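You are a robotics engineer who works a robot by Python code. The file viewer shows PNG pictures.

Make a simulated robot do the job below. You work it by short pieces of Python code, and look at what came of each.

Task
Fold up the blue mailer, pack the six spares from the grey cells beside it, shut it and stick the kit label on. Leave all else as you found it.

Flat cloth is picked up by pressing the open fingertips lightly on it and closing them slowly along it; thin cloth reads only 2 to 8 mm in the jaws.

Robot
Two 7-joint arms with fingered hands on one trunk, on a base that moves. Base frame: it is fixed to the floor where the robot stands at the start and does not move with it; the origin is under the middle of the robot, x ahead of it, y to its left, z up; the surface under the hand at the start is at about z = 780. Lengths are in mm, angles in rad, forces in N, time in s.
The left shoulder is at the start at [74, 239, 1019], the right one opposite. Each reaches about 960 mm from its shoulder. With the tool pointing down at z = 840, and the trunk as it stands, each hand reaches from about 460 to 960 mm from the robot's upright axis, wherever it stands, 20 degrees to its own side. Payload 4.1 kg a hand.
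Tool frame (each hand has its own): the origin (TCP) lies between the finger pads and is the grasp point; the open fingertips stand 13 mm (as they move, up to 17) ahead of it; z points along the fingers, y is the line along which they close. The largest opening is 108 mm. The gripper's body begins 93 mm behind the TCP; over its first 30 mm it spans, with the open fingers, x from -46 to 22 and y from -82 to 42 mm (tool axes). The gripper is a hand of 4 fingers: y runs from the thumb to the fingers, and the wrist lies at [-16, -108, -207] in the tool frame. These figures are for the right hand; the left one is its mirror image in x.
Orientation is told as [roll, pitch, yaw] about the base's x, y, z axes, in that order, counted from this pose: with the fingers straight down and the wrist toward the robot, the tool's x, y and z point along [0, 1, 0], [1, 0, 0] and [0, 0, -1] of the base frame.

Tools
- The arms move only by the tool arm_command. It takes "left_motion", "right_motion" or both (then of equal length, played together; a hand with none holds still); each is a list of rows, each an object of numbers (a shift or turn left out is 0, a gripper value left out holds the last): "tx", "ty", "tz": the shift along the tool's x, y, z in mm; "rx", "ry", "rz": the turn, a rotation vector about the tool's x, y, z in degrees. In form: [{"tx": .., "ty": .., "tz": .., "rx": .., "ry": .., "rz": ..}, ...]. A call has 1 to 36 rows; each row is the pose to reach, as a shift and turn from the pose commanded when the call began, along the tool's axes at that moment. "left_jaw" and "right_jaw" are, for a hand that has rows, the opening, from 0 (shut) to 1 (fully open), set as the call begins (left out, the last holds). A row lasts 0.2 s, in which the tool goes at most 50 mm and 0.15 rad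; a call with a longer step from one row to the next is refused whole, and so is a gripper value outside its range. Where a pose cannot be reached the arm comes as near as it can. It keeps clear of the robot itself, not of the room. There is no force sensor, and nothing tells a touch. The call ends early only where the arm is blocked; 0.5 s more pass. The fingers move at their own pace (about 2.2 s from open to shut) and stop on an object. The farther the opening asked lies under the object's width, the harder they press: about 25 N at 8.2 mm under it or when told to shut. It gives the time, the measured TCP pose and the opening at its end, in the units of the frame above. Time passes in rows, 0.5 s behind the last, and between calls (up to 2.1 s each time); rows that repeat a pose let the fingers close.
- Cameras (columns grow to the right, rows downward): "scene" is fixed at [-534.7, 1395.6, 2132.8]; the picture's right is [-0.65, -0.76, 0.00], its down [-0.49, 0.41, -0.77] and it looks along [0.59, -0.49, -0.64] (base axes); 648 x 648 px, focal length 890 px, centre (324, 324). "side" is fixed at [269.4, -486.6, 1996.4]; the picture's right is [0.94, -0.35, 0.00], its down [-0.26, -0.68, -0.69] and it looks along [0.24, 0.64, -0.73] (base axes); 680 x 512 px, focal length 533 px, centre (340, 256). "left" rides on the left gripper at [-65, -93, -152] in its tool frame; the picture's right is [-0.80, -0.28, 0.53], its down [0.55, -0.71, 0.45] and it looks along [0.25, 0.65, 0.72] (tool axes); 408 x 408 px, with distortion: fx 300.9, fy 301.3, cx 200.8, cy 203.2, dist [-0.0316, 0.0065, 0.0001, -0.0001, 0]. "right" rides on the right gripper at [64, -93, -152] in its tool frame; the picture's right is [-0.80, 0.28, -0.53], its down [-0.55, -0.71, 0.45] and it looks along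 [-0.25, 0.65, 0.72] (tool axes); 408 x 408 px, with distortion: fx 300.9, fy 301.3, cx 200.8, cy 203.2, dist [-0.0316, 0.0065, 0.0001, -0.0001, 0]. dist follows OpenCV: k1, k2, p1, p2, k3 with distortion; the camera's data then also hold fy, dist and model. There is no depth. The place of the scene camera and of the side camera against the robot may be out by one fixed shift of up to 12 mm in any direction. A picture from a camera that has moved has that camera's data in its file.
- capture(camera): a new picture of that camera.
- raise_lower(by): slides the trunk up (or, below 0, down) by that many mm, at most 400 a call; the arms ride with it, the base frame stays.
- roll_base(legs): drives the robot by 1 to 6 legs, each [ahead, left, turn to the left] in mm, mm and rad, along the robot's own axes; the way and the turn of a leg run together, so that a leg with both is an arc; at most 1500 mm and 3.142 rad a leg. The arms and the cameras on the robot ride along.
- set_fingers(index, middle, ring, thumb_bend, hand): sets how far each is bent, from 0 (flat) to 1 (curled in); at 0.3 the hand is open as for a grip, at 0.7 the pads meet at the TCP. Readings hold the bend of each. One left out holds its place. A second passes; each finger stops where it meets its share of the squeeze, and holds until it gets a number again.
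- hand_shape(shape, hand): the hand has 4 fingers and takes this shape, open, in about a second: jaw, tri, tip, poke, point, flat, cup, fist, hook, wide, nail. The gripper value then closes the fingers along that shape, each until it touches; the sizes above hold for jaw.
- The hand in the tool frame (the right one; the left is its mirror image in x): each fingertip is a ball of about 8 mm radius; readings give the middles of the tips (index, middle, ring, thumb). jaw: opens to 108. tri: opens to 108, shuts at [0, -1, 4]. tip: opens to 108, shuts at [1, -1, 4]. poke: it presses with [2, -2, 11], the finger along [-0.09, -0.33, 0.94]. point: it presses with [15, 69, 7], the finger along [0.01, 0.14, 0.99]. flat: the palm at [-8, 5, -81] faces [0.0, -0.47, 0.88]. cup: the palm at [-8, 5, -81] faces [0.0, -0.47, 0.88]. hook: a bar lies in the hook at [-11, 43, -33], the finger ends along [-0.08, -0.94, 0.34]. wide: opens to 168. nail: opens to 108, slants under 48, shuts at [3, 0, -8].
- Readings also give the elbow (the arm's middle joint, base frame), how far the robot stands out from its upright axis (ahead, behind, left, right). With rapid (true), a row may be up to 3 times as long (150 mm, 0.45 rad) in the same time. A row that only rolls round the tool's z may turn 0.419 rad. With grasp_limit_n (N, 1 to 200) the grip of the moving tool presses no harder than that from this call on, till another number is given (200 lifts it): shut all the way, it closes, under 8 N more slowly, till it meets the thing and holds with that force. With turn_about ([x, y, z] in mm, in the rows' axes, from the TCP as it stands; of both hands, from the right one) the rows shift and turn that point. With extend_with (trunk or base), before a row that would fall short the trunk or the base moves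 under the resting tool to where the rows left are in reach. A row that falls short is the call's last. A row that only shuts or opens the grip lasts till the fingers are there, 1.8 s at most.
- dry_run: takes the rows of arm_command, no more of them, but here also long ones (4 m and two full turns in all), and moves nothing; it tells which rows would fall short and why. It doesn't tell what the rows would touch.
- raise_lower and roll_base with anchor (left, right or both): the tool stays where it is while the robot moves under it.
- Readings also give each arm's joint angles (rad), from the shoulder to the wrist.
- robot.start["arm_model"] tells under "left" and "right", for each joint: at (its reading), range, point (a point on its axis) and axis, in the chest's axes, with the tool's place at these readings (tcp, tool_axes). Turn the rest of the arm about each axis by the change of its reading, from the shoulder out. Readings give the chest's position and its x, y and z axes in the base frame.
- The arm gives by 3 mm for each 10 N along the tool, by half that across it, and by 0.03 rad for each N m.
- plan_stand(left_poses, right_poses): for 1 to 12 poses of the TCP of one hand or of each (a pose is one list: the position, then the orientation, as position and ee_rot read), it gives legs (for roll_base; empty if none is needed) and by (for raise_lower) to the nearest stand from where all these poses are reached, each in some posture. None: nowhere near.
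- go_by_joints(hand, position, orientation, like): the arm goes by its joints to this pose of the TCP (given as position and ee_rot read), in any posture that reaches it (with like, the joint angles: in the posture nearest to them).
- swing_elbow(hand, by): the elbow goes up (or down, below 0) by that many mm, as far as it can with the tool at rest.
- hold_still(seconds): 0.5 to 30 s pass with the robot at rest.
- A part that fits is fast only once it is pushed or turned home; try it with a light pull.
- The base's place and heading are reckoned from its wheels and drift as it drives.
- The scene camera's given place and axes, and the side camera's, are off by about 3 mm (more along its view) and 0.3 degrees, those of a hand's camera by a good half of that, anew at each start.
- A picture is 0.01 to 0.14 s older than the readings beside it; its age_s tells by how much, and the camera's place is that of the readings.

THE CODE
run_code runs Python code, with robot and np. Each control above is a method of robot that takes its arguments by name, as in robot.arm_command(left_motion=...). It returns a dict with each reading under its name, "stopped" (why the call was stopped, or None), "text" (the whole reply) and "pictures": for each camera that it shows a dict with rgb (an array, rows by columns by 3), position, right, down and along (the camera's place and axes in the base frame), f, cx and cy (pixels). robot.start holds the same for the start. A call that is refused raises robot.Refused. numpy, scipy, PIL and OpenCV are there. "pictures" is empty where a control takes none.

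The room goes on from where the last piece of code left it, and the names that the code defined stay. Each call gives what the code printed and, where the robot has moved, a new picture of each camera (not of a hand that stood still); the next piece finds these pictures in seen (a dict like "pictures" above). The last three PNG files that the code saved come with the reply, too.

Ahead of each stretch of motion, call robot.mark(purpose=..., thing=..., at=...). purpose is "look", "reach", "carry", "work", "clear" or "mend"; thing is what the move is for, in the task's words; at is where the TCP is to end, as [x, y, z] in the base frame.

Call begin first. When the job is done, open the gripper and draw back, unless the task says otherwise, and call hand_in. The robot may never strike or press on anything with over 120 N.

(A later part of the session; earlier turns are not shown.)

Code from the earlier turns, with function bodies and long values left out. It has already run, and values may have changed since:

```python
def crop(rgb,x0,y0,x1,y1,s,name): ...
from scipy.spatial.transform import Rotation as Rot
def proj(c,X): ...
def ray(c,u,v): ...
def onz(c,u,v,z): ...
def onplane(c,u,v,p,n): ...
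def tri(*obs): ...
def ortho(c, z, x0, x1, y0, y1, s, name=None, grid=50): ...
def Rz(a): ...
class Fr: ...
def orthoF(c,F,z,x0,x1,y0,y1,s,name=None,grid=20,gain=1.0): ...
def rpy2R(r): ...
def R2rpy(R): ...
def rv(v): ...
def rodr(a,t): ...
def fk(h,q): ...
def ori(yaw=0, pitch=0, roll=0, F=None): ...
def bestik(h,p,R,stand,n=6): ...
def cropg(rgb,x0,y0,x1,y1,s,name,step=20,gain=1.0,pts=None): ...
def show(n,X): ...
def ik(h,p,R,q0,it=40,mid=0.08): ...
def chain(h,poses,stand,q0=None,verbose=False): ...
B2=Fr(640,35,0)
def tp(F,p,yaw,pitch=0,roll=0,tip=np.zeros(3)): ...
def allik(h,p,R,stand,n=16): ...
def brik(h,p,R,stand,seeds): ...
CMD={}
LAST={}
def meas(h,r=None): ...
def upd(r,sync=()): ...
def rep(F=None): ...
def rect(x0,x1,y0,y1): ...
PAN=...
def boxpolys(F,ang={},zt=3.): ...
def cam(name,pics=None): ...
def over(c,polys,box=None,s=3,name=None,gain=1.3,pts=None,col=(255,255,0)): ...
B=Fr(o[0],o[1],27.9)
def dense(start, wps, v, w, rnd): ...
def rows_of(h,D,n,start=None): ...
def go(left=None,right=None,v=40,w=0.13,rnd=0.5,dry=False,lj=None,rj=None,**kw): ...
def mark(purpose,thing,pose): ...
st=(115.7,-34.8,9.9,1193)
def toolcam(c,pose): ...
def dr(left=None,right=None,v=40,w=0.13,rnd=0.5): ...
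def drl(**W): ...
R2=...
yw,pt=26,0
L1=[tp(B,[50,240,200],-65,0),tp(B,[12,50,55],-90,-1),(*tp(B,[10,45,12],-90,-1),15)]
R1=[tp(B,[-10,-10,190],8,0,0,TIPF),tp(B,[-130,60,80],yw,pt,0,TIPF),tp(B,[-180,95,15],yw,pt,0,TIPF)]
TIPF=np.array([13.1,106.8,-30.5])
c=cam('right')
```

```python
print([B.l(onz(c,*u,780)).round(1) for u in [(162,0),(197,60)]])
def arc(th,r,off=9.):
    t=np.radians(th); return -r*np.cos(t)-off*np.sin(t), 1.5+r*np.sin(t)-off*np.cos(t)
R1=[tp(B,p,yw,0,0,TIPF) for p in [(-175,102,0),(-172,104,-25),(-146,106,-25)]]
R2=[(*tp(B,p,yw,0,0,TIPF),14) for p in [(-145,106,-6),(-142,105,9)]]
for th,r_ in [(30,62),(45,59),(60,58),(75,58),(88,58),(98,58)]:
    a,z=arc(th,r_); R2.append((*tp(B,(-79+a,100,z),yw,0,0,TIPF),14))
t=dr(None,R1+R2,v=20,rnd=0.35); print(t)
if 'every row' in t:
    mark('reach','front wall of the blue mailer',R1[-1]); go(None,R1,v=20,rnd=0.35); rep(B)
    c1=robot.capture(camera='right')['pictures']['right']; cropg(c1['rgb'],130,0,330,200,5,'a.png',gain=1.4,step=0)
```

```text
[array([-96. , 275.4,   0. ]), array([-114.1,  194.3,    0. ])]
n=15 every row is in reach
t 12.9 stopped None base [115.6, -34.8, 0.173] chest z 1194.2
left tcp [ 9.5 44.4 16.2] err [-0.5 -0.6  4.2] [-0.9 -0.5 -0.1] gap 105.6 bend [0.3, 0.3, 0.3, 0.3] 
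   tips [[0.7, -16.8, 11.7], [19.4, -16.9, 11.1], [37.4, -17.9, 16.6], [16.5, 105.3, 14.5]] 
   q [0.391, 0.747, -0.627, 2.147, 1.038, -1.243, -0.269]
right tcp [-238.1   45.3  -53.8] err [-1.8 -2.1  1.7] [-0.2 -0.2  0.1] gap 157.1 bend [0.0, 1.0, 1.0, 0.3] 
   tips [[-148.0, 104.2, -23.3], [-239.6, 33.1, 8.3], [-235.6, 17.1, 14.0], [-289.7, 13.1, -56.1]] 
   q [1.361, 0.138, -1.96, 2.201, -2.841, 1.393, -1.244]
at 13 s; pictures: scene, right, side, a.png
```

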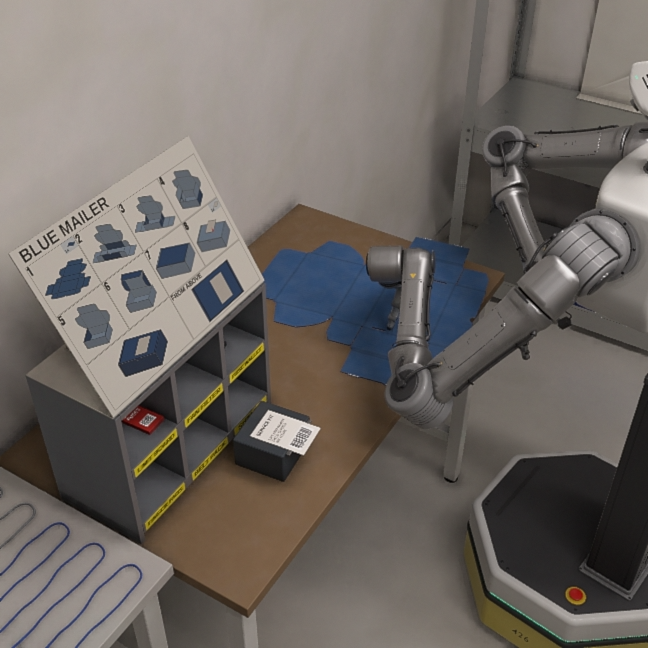

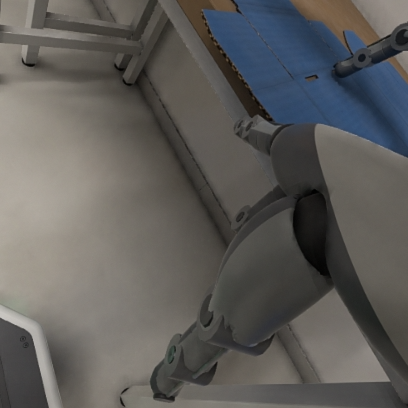

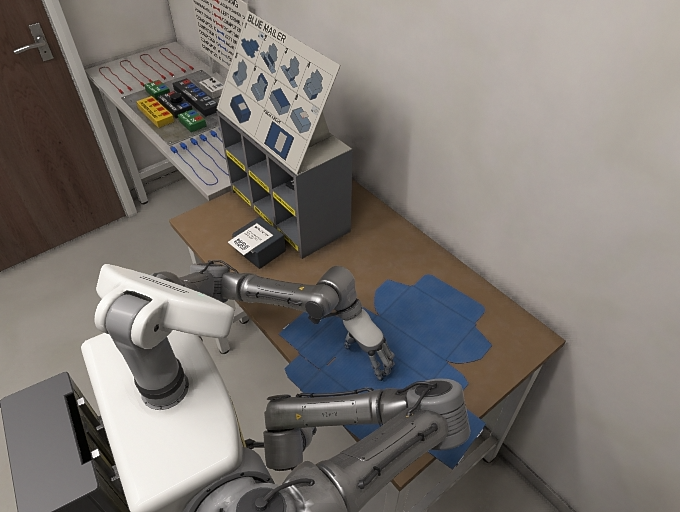

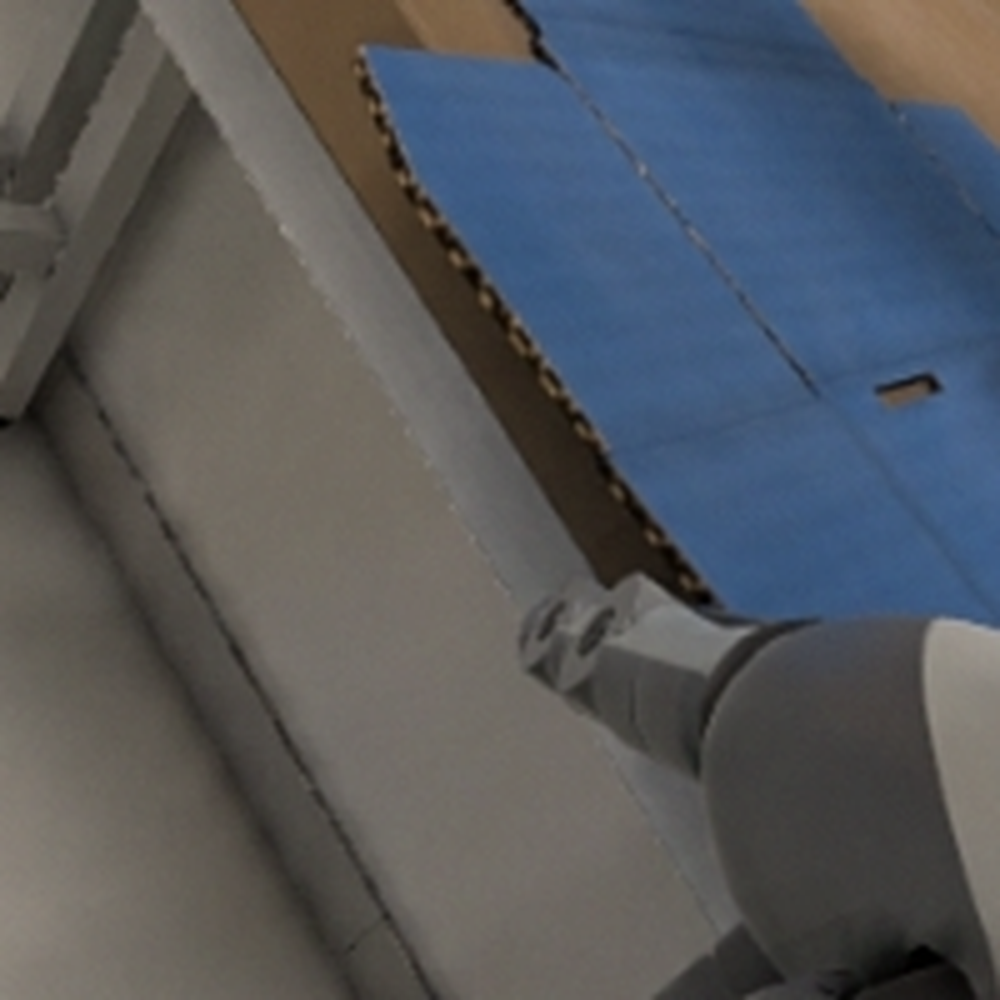

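```python
R2=[(*tp(B,p,yw,0,0,TIPF),12) for p in [(-140,108,-22),(-140,108,-6),(-138,107,9)]]
for th,r_ in [(30,61),(45,59),(60,58),(75,58),(88,58),(98,58)]:
    a,z=arc(th,r_); R2.append((*tp(B,(-79+a+1.5,102,z-1.5),yw,0,0,TIPF),14))
t=dr(None,R2,rnd=0.3); print(t)
if 'every row' in t:
    mark('work','front wall of the blue mailer',R2[-1]); go(None,R2,rnd=0.3); rep(B)
    cl=robot.capture(camera='left')['pictures']['left']; cr=robot.capture(camera='right')['pictures']['right']
    over(cl,boxpolys(B,{'front':98}),None,2.5,'a.png'); over(cr,boxpolys(B,{'front':98}),None,2.5,'b.png')
```

```text
n=11 every row is in reach
t 15.6 stopped None base [115.6, -34.8, 0.173] chest z 1194.0
left tcp [ 8.6 45.4 15.5] err [-1.4  0.4  3.5] [-1.  -0.6  0.4] gap 104.6 bend [0.3, 0.32, 0.3, 0.31] 
   tips [[-0.0, -16.7, 11.4], [17.0, -12.7, 12.0], [36.9, -16.6, 16.1], [15.1, 106.4, 13.7]] 
   q [0.389, 0.745, -0.627, 2.147, 1.03, -1.239, -0.262]
right tcp [-171.9   41.7   29.6] err [-3.3 -1.7  1.4] [-0.6  0.3  0.6] gap 149.5 bend [0.03, 1.0, 1.0, 0.3] 
   tips [[-85.1, 94.6, 52.1], [-172.9, 29.9, 91.8], [-168.6, 13.9, 97.6], [-223.2, 8.9, 27.9]] 
   q [1.583, 0.274, -1.801, 2.203, -2.594, 1.211, -1.351]
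at 16 s; pictures: scene, right, side, a.png, b.png
```

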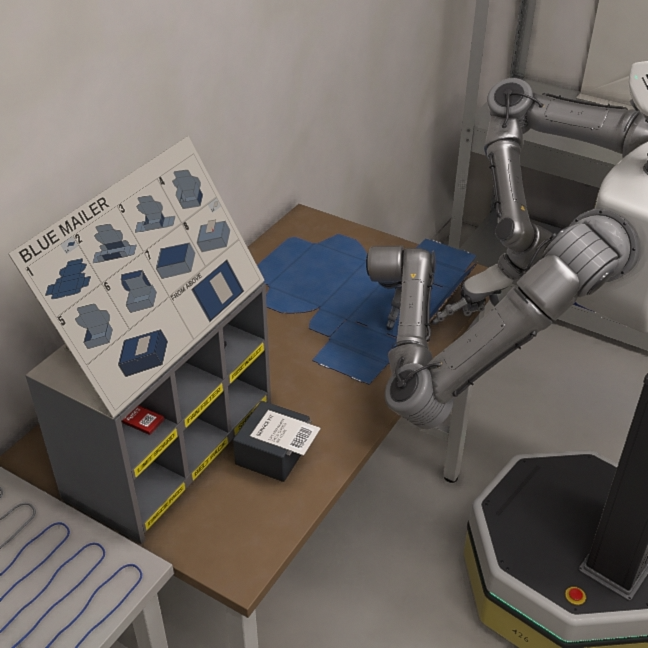

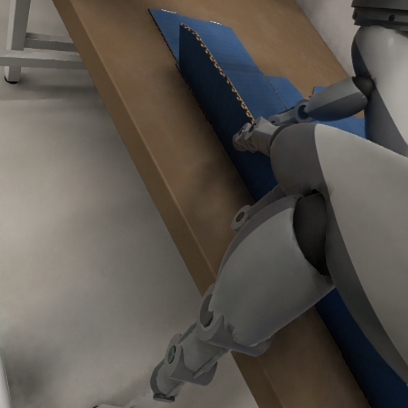

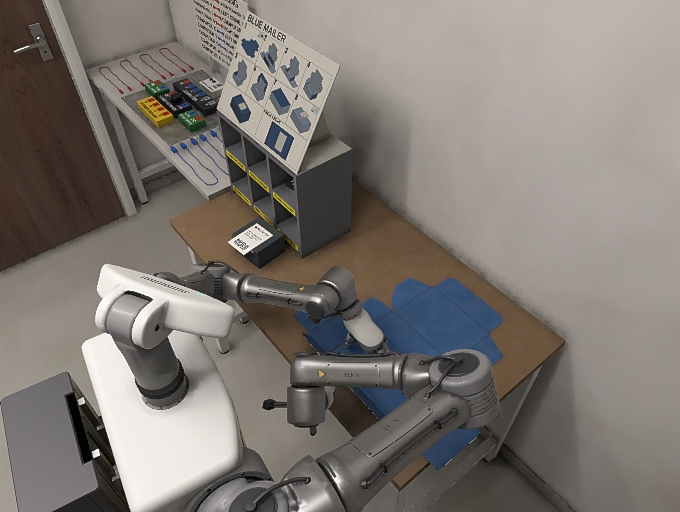

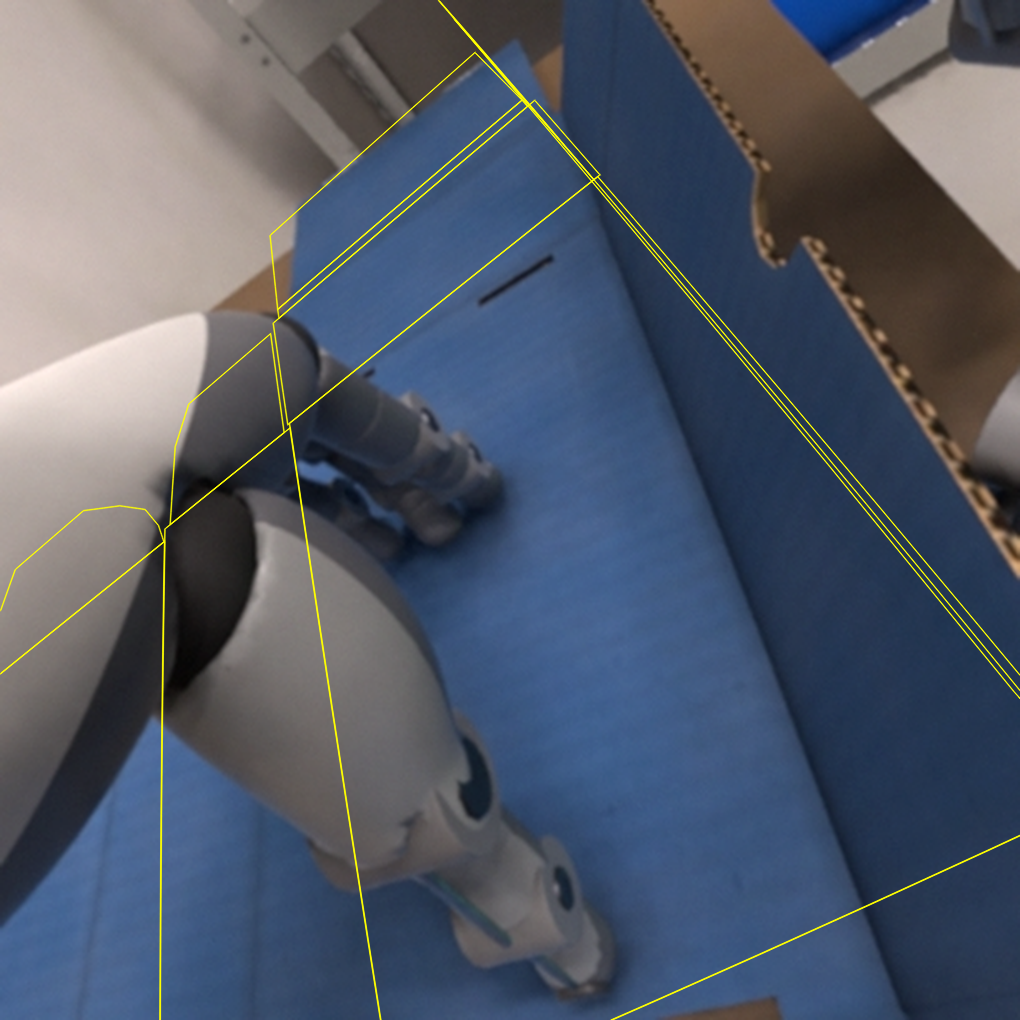

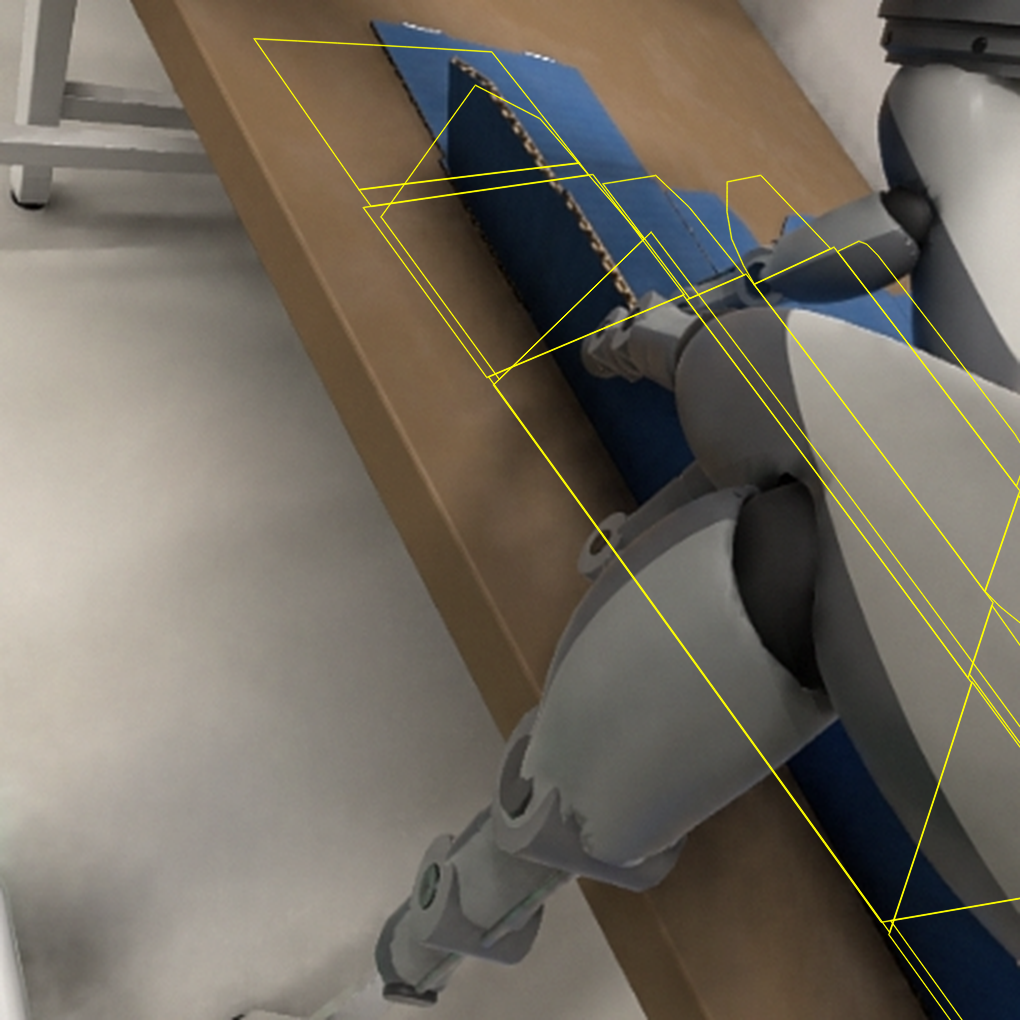

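```python
from scipy.optimize import least_squares
def boxT(ang,zt=2.5):
    Tf={}
    for k,(par,hp,ha,poly) in PAN.items():
        if par is None: R,t=np.eye(3),np.zeros(3)
        else:
            Rp,tp_=Tf[par];Ri=rodr(np.array([ha[0],ha[1],0.]),np.radians(ang.get(k,0)));o=np.array([hp[0],hp[1],1.5])
            R=Rp@Ri;t=Rp@(o-Ri@o)+tp_
        Tf[k]=(R,t)
    return Tf
def bpt(F,ang,k,x,y,z=3.):
    R,t=boxT(ang)[k]; return F.w(R@np.array([x,y,z])+t)
def fit(obs,F,ang,free,pose=True):
    def unpack(v):
        a=dict(ang); a.update(dict(zip(free,v[3:]))); return (Fr(v[0],v[1],v[2],F.o[2]) if pose else F),a
    def res(v):
        G,a=unpack(v); out=[]
        for c,k,xy,uv in obs:
            X=bpt(G,a,k,*xy); dist=(X-c['position'])@c['along']
            out+=list((proj(c,X)-uv)*np.sqrt(dist/c['f']))
        return np.nan_to_num(np.array(out),nan=500)
    s=least_squares(res,[F.o[0],F.o[1],np.degrees(F.a)]+[ang.get(k,0) for k in free],loss='soft_l1',f_scale=1.5)
    G,a=unpack(s.x); print(G,{k:round(float(v),1) for k,v in a.items()},'res',s.fun.round(1).tolist()); return G,a
k=1/2.5
obs=[(cl,'inR',(-73.5,-281),(515*k,40*k)),(cl,'inR',(73.5,-281),(297*k,212*k)),(cl,'floor',(-58,-113),(552*k,258*k)),(cl,'floor',(-26,-113),(479*k,302*k)),
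(cr,'inL',(-73.5,281),(374*k,22*k)),(cr,'inL',(73.5,281),(580*k,68*k)),(cr,'efL',(-141,191.5),(458*k,60*k)),(cl,'front',(-157,10),(803*k,240*k)),(cl,'front',(-157,-10),(755*k,172*k))]
B,A=fit(obs,B,{'front':70},['front','efL'])
over(cl,boxpolys(B,A),None,2.5,'a.png'); over(cr,boxpolys(B,A),None,2.5,'b.png'); over(cam('side'),boxpolys(B,A),(270,250,570,500),3.5,'c.png')
rep(B)
```

```text
Fr(630.9,168.0,18.30,780.0) {'front': 58.1, 'efL': -1.5} res [0.3, -0.1, -0.7, -1.2, -0.2, 0.5, -0.1, 1.4, 0.4, -0.1, -0.5, 0.6, -0.3, -0.8, -1.0, -1.6, 0.9, 0.2]
t 15.6 stopped None base [115.6, -34.8, 0.173] chest z 1194.0
left tcp [-25.1  35.6  15.5] err [-1.4  0.2  3.5] [-0.9 -0.7  0.4] gap 104.6 bend [0.3, 0.32, 0.3, 0.31] 
   tips [[-23.2, -27.1, 11.4], [-7.2, -20.3, 12.0], [13.2, -20.8, 16.1], [-28.8, 96.8, 13.7]] 
   q [0.389, 0.745, -0.627, 2.147, 1.03, -1.239, -0.262]
right tcp [-202.5    1.8   29.6] err [-3.  -2.3  1.4] [-0.7  0.1  0.6] gap 149.5 bend [0.03, 1.0, 1.0, 0.3] 
   tips [[-125.7, 68.5, 52.1], [-201.4, -9.9, 91.8], [-194.6, -25.0, 97.6], [-247.5, -39.0, 27.9]] 
   q [1.583, 0.274, -1.801, 2.203, -2.594, 1.211, -1.351]
at 16 s; pictures: a.png, b.png, c.png
```

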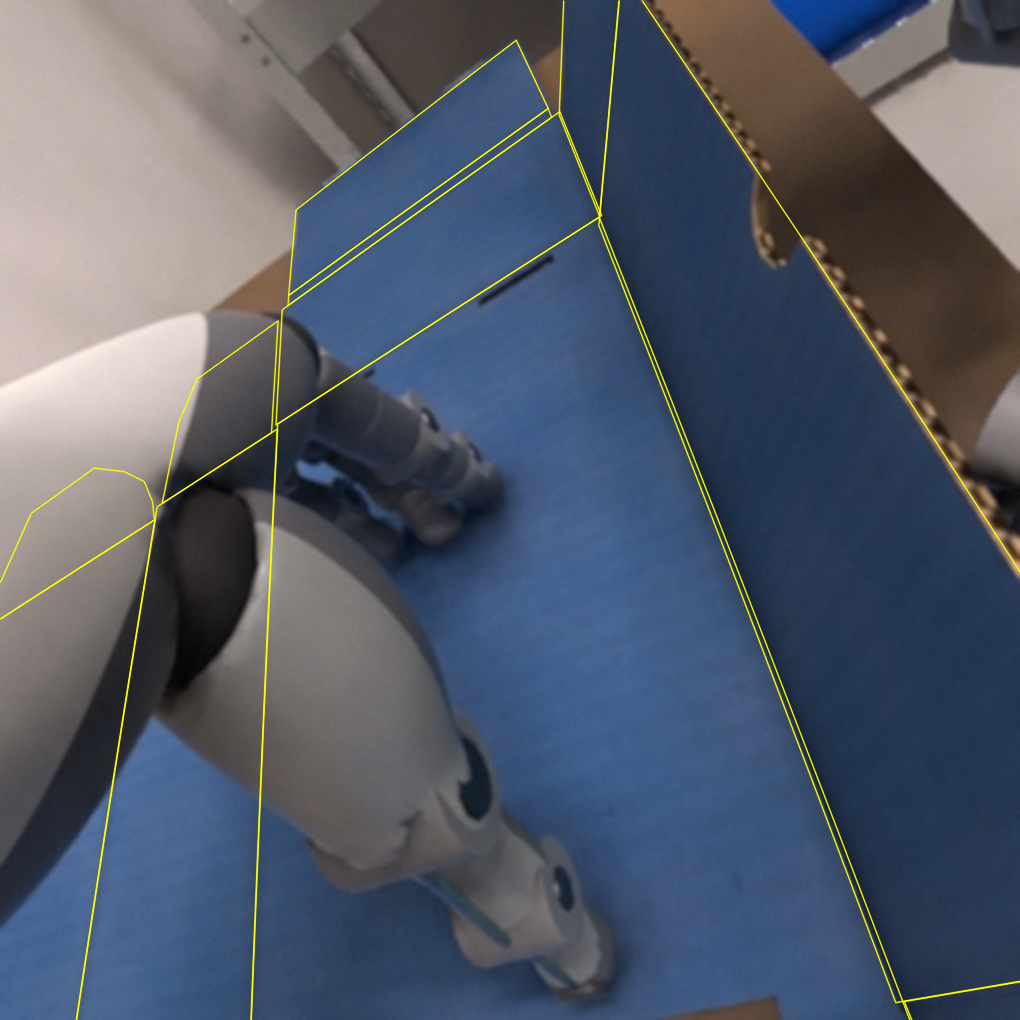

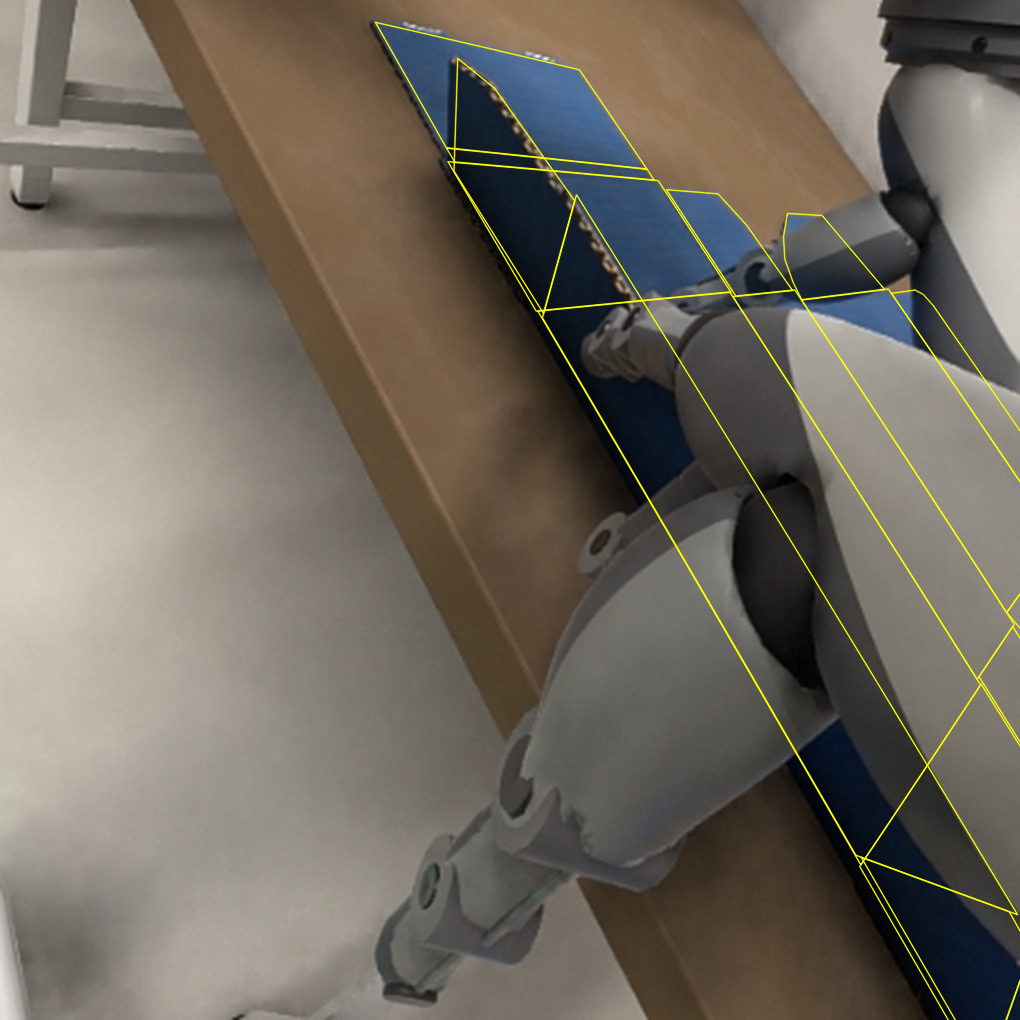

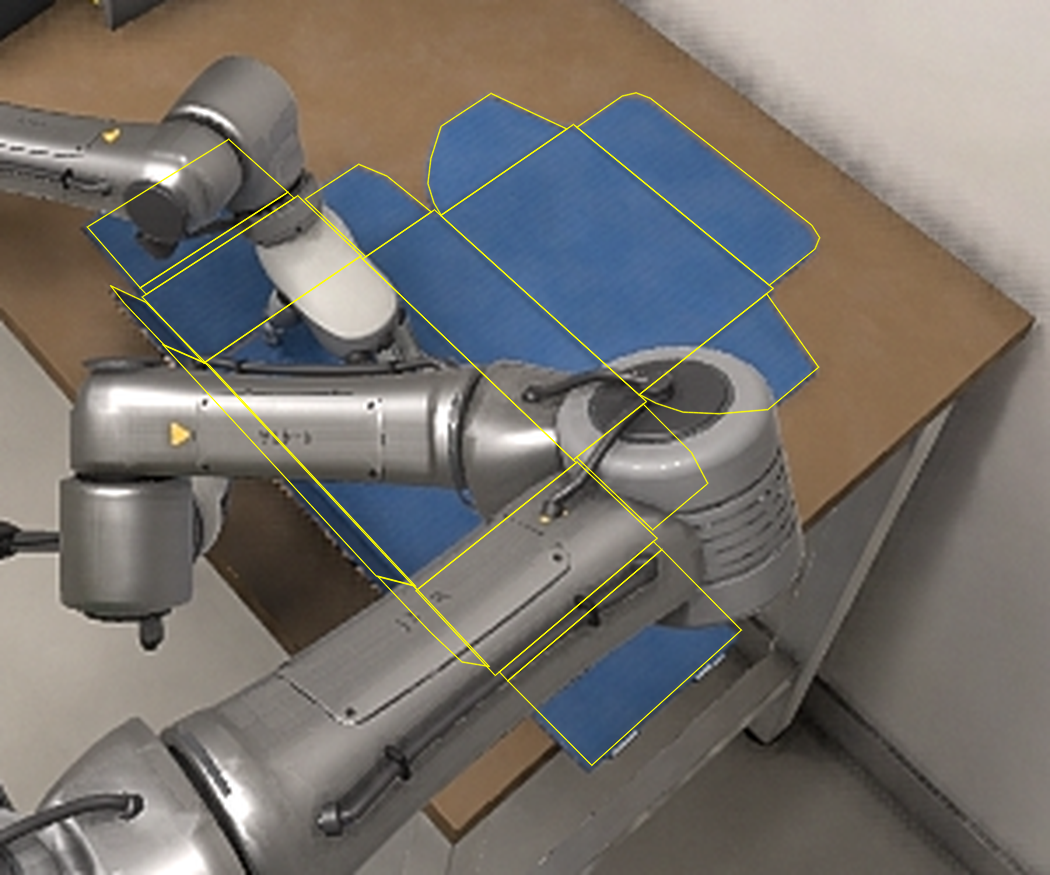

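```python
def shift(pose,d=(0,0,0),F=None,rot=None,about=None):
    p,R=pose; p=p.copy(); M=np.eye(3) if F is None else F.R
    if rot is not None:
        Q=rv(M@np.radians(rot)); a=p if about is None else about; p=a+Q@(p-a); R=Q@R
    return p+M@np.array(d,float),R
def tipof(h,tip,F): return F.l(CMD[h][0]+CMD[h][1]@tip)
Lp=shift(CMD['left'],(0,0,-5),B,rot=(-1.5,0,0))
mark('work','blue mailer',Lp); go([Lp],None,v=3,rnd=0); rep(B)
print(tipof('right',TIPF,B))
Rr=CMD['right'][1];R2=[]
for th,r_ in [(75,63),(90,62),(105,62)]:
    a,z=arc(th,r_,6); R2.append((B.w((-79+a,66,z))-Rr@TIPF,Rr,12))
t=dr(None,R2,rnd=0.3); print(t)
if 'every row' in t:
    mark('work','front wall of the blue mailer',R2[-1]); go(None,R2,rnd=0.3); rep(B)
    cl=robot.capture(camera='left')['pictures']['left']; cr=robot.capture(camera='right')['pictures']['right']
    over(cl,boxpolys(B,{'front':105}),None,2.5,'a.png'); over(cr,boxpolys(B,{'front':105}),None,2.5,'b.png')
```

```text
t 16.6 stopped None base [115.5, -34.7, 0.173] chest z 1193.7
left tcp [-25.   36.1  13.5] err [-1.4  0.7  6.5] [-1.1 -1.   0.4] gap 104.2 bend [0.3, 0.32, 0.3, 0.31] 
   tips [[-23.2, -26.7, 11.3], [-5.0, -21.0, 10.9], [13.2, -20.3, 16.0], [-28.7, 97.2, 9.8]] 
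   q [0.37, 0.749, -0.614, 2.143, 1.042, -1.208, -0.288]
right tcp [-201.4    2.8   29.3] err [-1.9 -1.3  1.1] [-0.6 -0.1  0.4] gap 153.5 bend [0.0, 1.0, 1.0, 0.3] 
   tips [[-125.7, 74.7, 54.4], [-200.7, -9.1, 91.5], [-194.0, -24.1, 97.3], [-246.6, -37.8, 27.3]] 
   q [1.58, 0.274, -1.801, 2.203, -2.601, 1.218, -1.346]
[-120.23995815   76.93347598   58.6881059 ]
n=7 every row is in reach
t 18.5 stopped None base [115.6, -34.8, 0.173] chest z 1193.6
left tcp [-24.9  36.5  11.6] err [-1.2  1.1  4.6] [-0.9 -1.  -0.1] gap 104.3 bend [0.3, 0.28, 0.3, 0.33] 
   tips [[-23.5, -26.3, 9.1], [-5.2, -25.3, 9.3], [12.9, -20.2, 13.8], [-26.7, 99.3, 9.8]] 
   q [0.372, 0.749, -0.616, 2.142, 1.047, -1.21, -0.293]
right tcp [-151.6   -8.1   34.7] err [-3.6 -1.3  2.3] [-0.3 -0.3  0.5] gap 159.2 bend [0.0, 1.0, 1.0, 0.3] 
   tips [[-68.4, 61.8, 67.7], [-151.1, -20.4, 96.9], [-144.4, -35.4, 102.6], [-196.7, -48.9, 32.3]] 
   q [1.623, 0.36, -1.82, 2.115, -2.56, 1.049, -1.429]
at 19 s; pictures: scene, right, side, a.png, b.png
```

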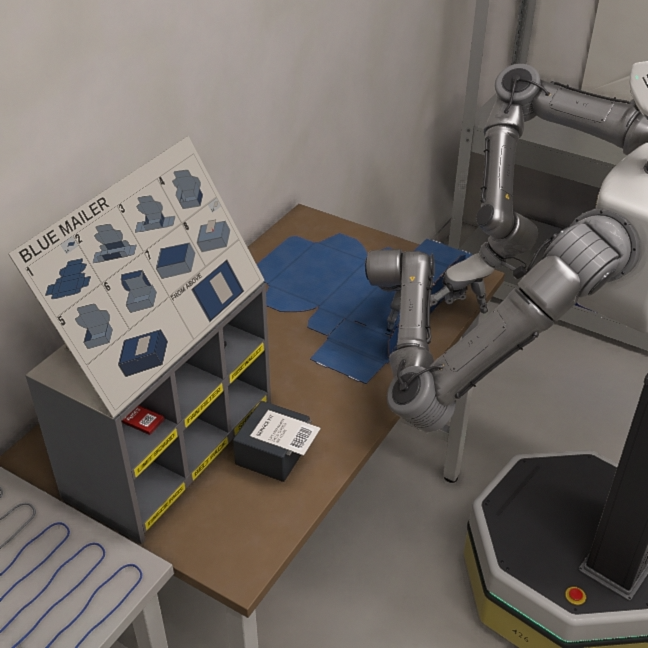

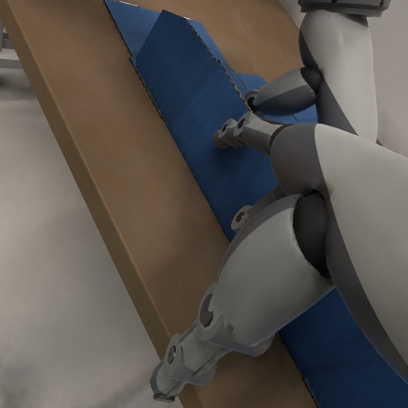

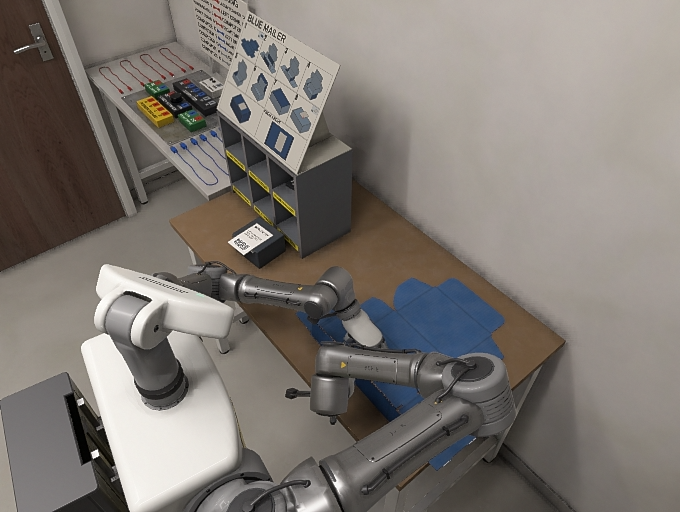

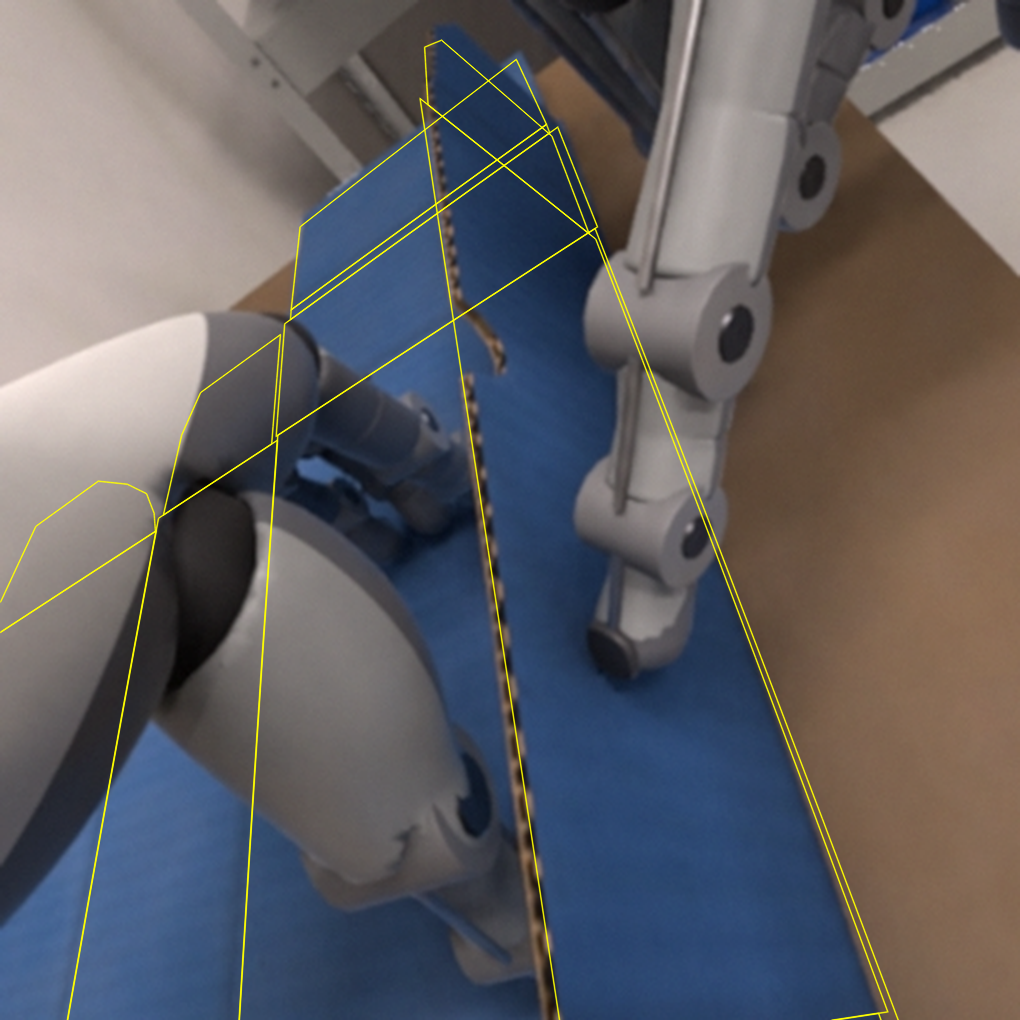

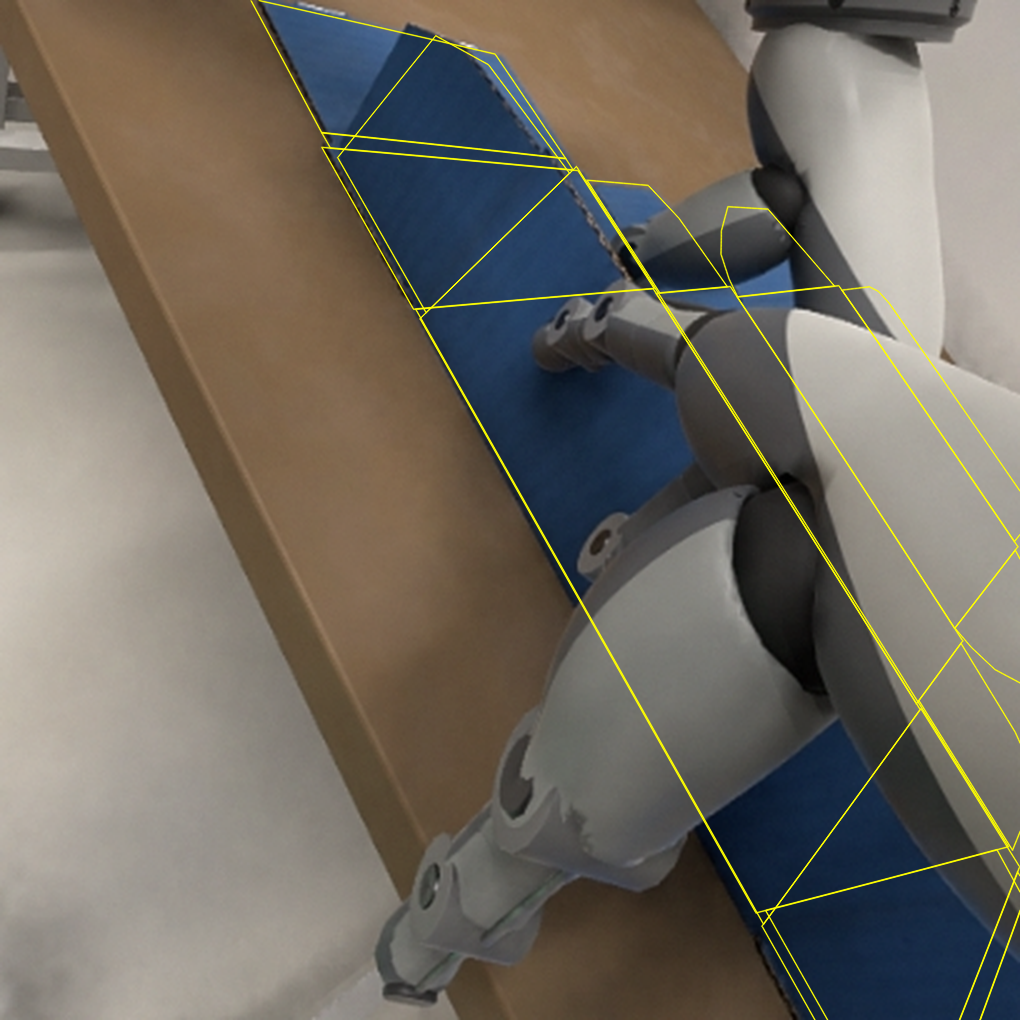

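```python
obs=[(cl,'inR',(-73.5,-281),(520*k,53*k)),(cl,'inR',(73.5,-281),(303*k,218*k)),(cr,'inL',(-73.5,281),(261*k,0*k)),(cr,'efL',(-141,191.5,0),(408*k,23*k)),(cl,'front',(-157,10,1.5),(468*k,375*k)),(cl,'efR',(-141,-191.5,0),(452*k,24*k)),(cr,'outL',(-80,198),(325*k,150*k))]
B,A=fit(obs,B,{'front':103},['front','efL','efR'])
Rp=shift(CMD['right'],(-36,0,-2),B)
mark('clear','front wall of the blue mailer',Rp); go(None,[Rp],v=14,rnd=0.3); rep(B)
cl=robot.capture(camera='left')['pictures']['left']; cr=robot.capture(camera='right')['pictures']['right']
over(cl,boxpolys(B,{'front':85}),None,2.5,'a.png'); over(cr,boxpolys(B,{'front':85}),None,2.5,'b.png');
```

```text
Fr(631.5,166.0,17.62,780.0) {'front': 105.1, 'efL': -13.0, 'efR': -1.0} res [0.5, 0.3, 0.6, 1.0, -1.3, 0.7, 0.4, -1.0, -0.6, -0.8, 0.3, 0.2, 1.0, -0.2]
t 20.6 stopped None base [115.6, -34.8, 0.173] chest z 1194.7
left tcp [-25.9  36.9  12.6] err [-1.9 -0.4  5.6] [-0.8 -0.9  0. ] gap 102.4 bend [0.3, 0.29, 0.3, 0.34] 
   tips [[-23.8, -25.9, 10.1], [-4.9, -23.0, 10.3], [12.6, -19.3, 14.7], [-29.6, 97.5, 9.5]] 
   q [0.374, 0.747, -0.618, 2.143, 1.044, -1.213, -0.288]
right tcp [-185.    -6.5   32.5] err [-1.2 -0.   2.1] [-0.2 -0.2  0.1] gap 152.7 bend [0.0, 1.0, 1.0, 0.3] 
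   tips [[-111.8, 66.2, 56.6], [-184.3, -18.8, 94.6], [-177.5, -33.9, 100.3], [-230.0, -47.4, 30.2]] 
   q [1.59, 0.319, -1.806, 2.196, -2.595, 1.171, -1.368]
at 22 s; pictures: scene, right, side, a.png, b.png
```

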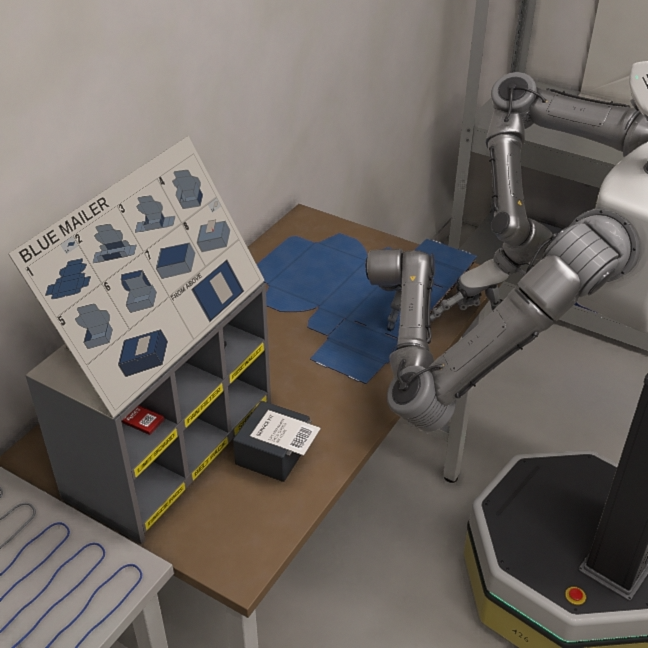

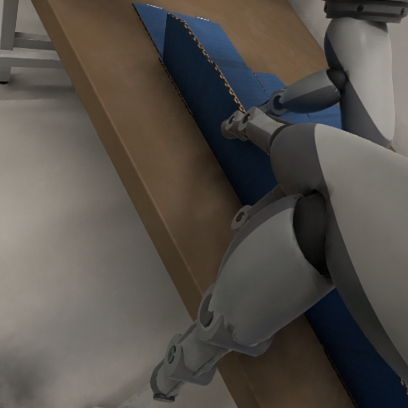

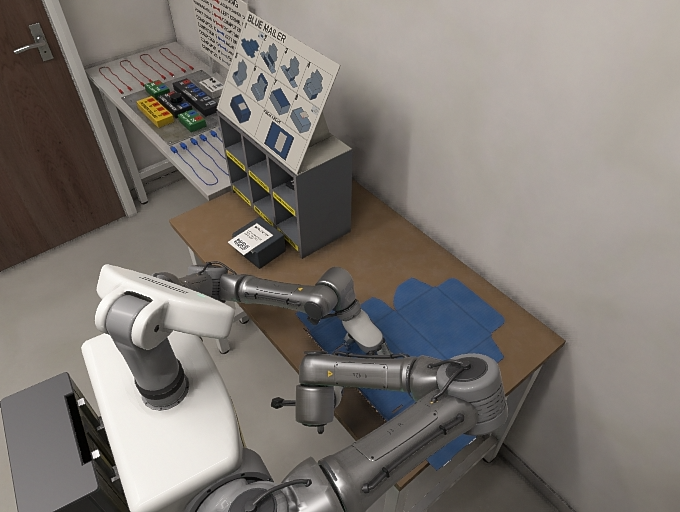

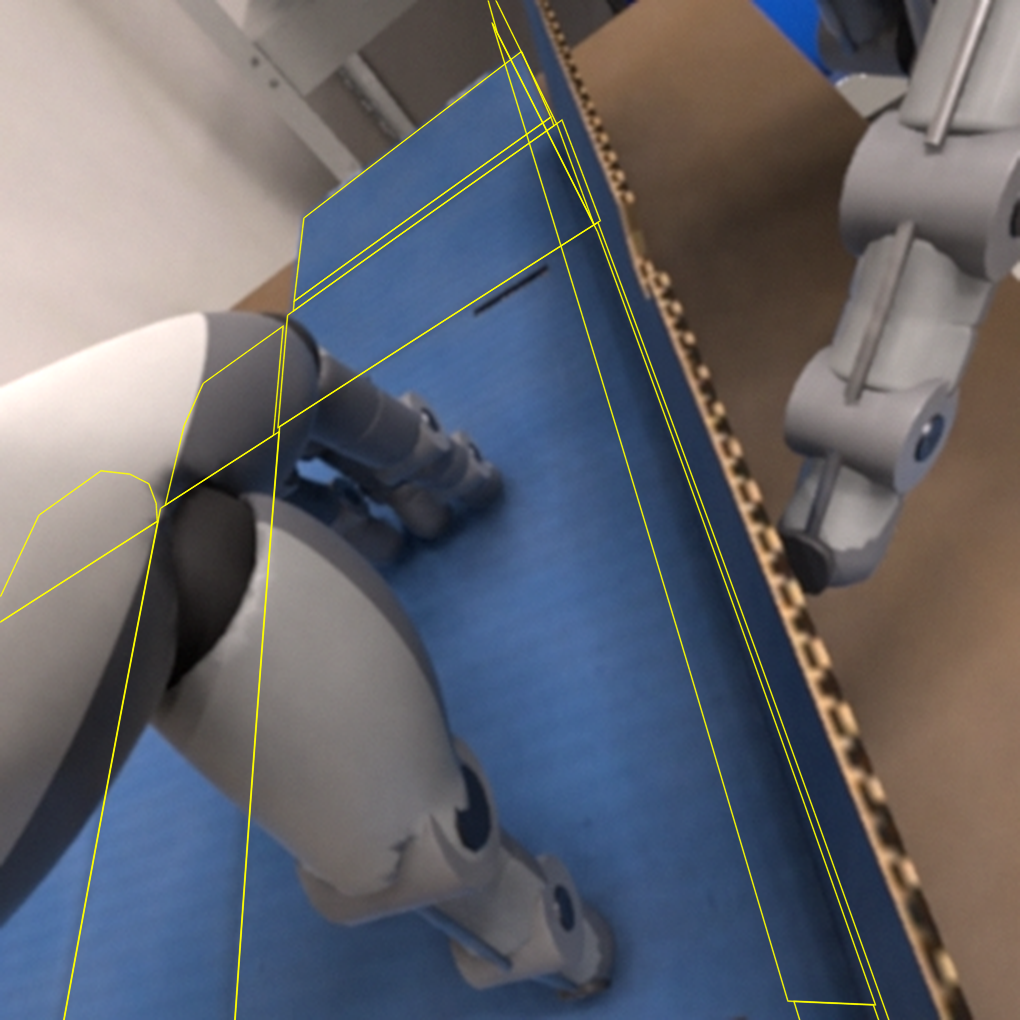

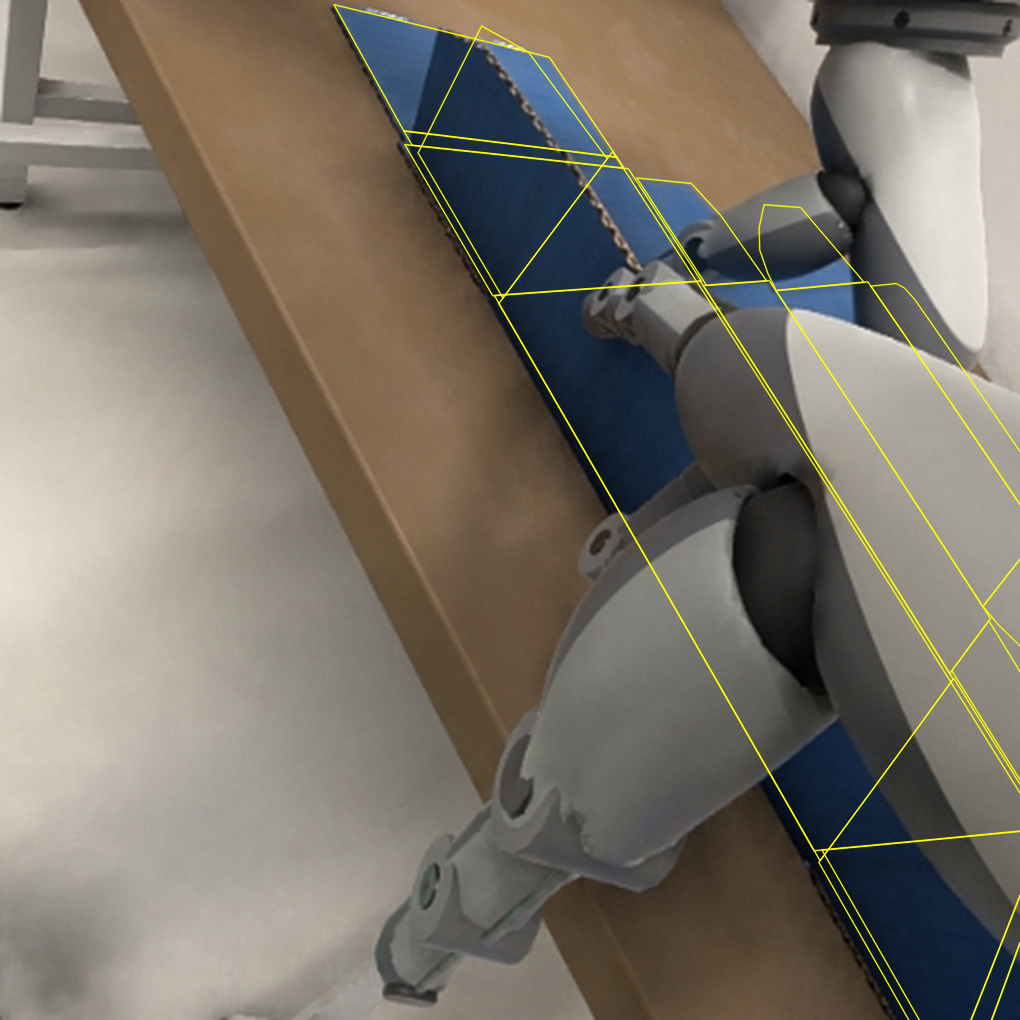

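```python
obs=[(cl,'inR',(-73.5,-281),(520*k,53*k)),(cl,'inR',(73.5,-281),(303*k,218*k)),(cr,'inL',(-73.5,281),(334*k,5*k)),(cr,'efL',(-141,191.5,0),(438*k,30*k)),(cl,'front',(-157,10,1.5),(648*k,262*k)),(cr,'outL',(-80,198),(403*k,143*k))]
B,A=fit(obs,B,{'front':70},['front','efL'])
Rp=shift(CMD['right'],(-30,-4,-6),B)
print(dr(None,[Rp],v=14,rnd=0.3))
mark('clear','front wall of the blue mailer',Rp); go(None,[Rp],v=14,rnd=0.3); rep(B)
cl=robot.capture(camera='left')['pictures']['left']; cr=robot.capture(camera='right')['pictures']['right']
over(cl,boxpolys(B,{'front':60}),None,2.5,'a.png'); over(cr,boxpolys(B,{'front':60}),None,2.5,'b.png');
```

```text
Fr(631.9,166.3,17.66,780.0) {'front': 75.8, 'efL': -4.8} res [-0.0, -0.5, -0.3, 0.2, -0.0, -0.4, -0.2, -1.6, -0.2, -0.6, 0.8, 0.4]
n=4 every row is in reach
t 22.9 stopped None base [115.6, -34.8, 0.173] chest z 1194.7
left tcp [-26.1  35.5  14.5] err [-1.6 -1.7  7.5] [-1.1 -1.   0. ] gap 101.7 bend [0.3, 0.31, 0.3, 0.34] 
   tips [[-24.0, -27.3, 12.3], [-6.5, -22.2, 12.0], [12.4, -20.7, 16.9], [-30.6, 95.4, 11.7]] 
   q [0.372, 0.747, -0.618, 2.143, 1.045, -1.21, -0.29]
right tcp [-217.   -12.1   26.7] err [-2.7 -1.6  2.3] [-0.1 -0.2 -0.1] gap 154.1 bend [0.0, 1.0, 1.0, 0.3] 
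   tips [[-141.4, 61.4, 53.8], [-216.4, -24.5, 88.8], [-209.7, -39.6, 94.5], [-262.2, -52.9, 24.3]] 
   q [1.55, 0.288, -1.813, 2.264, -2.641, 1.274, -1.319]
at 24 s; pictures: scene, right, side, a.png, b.png
```

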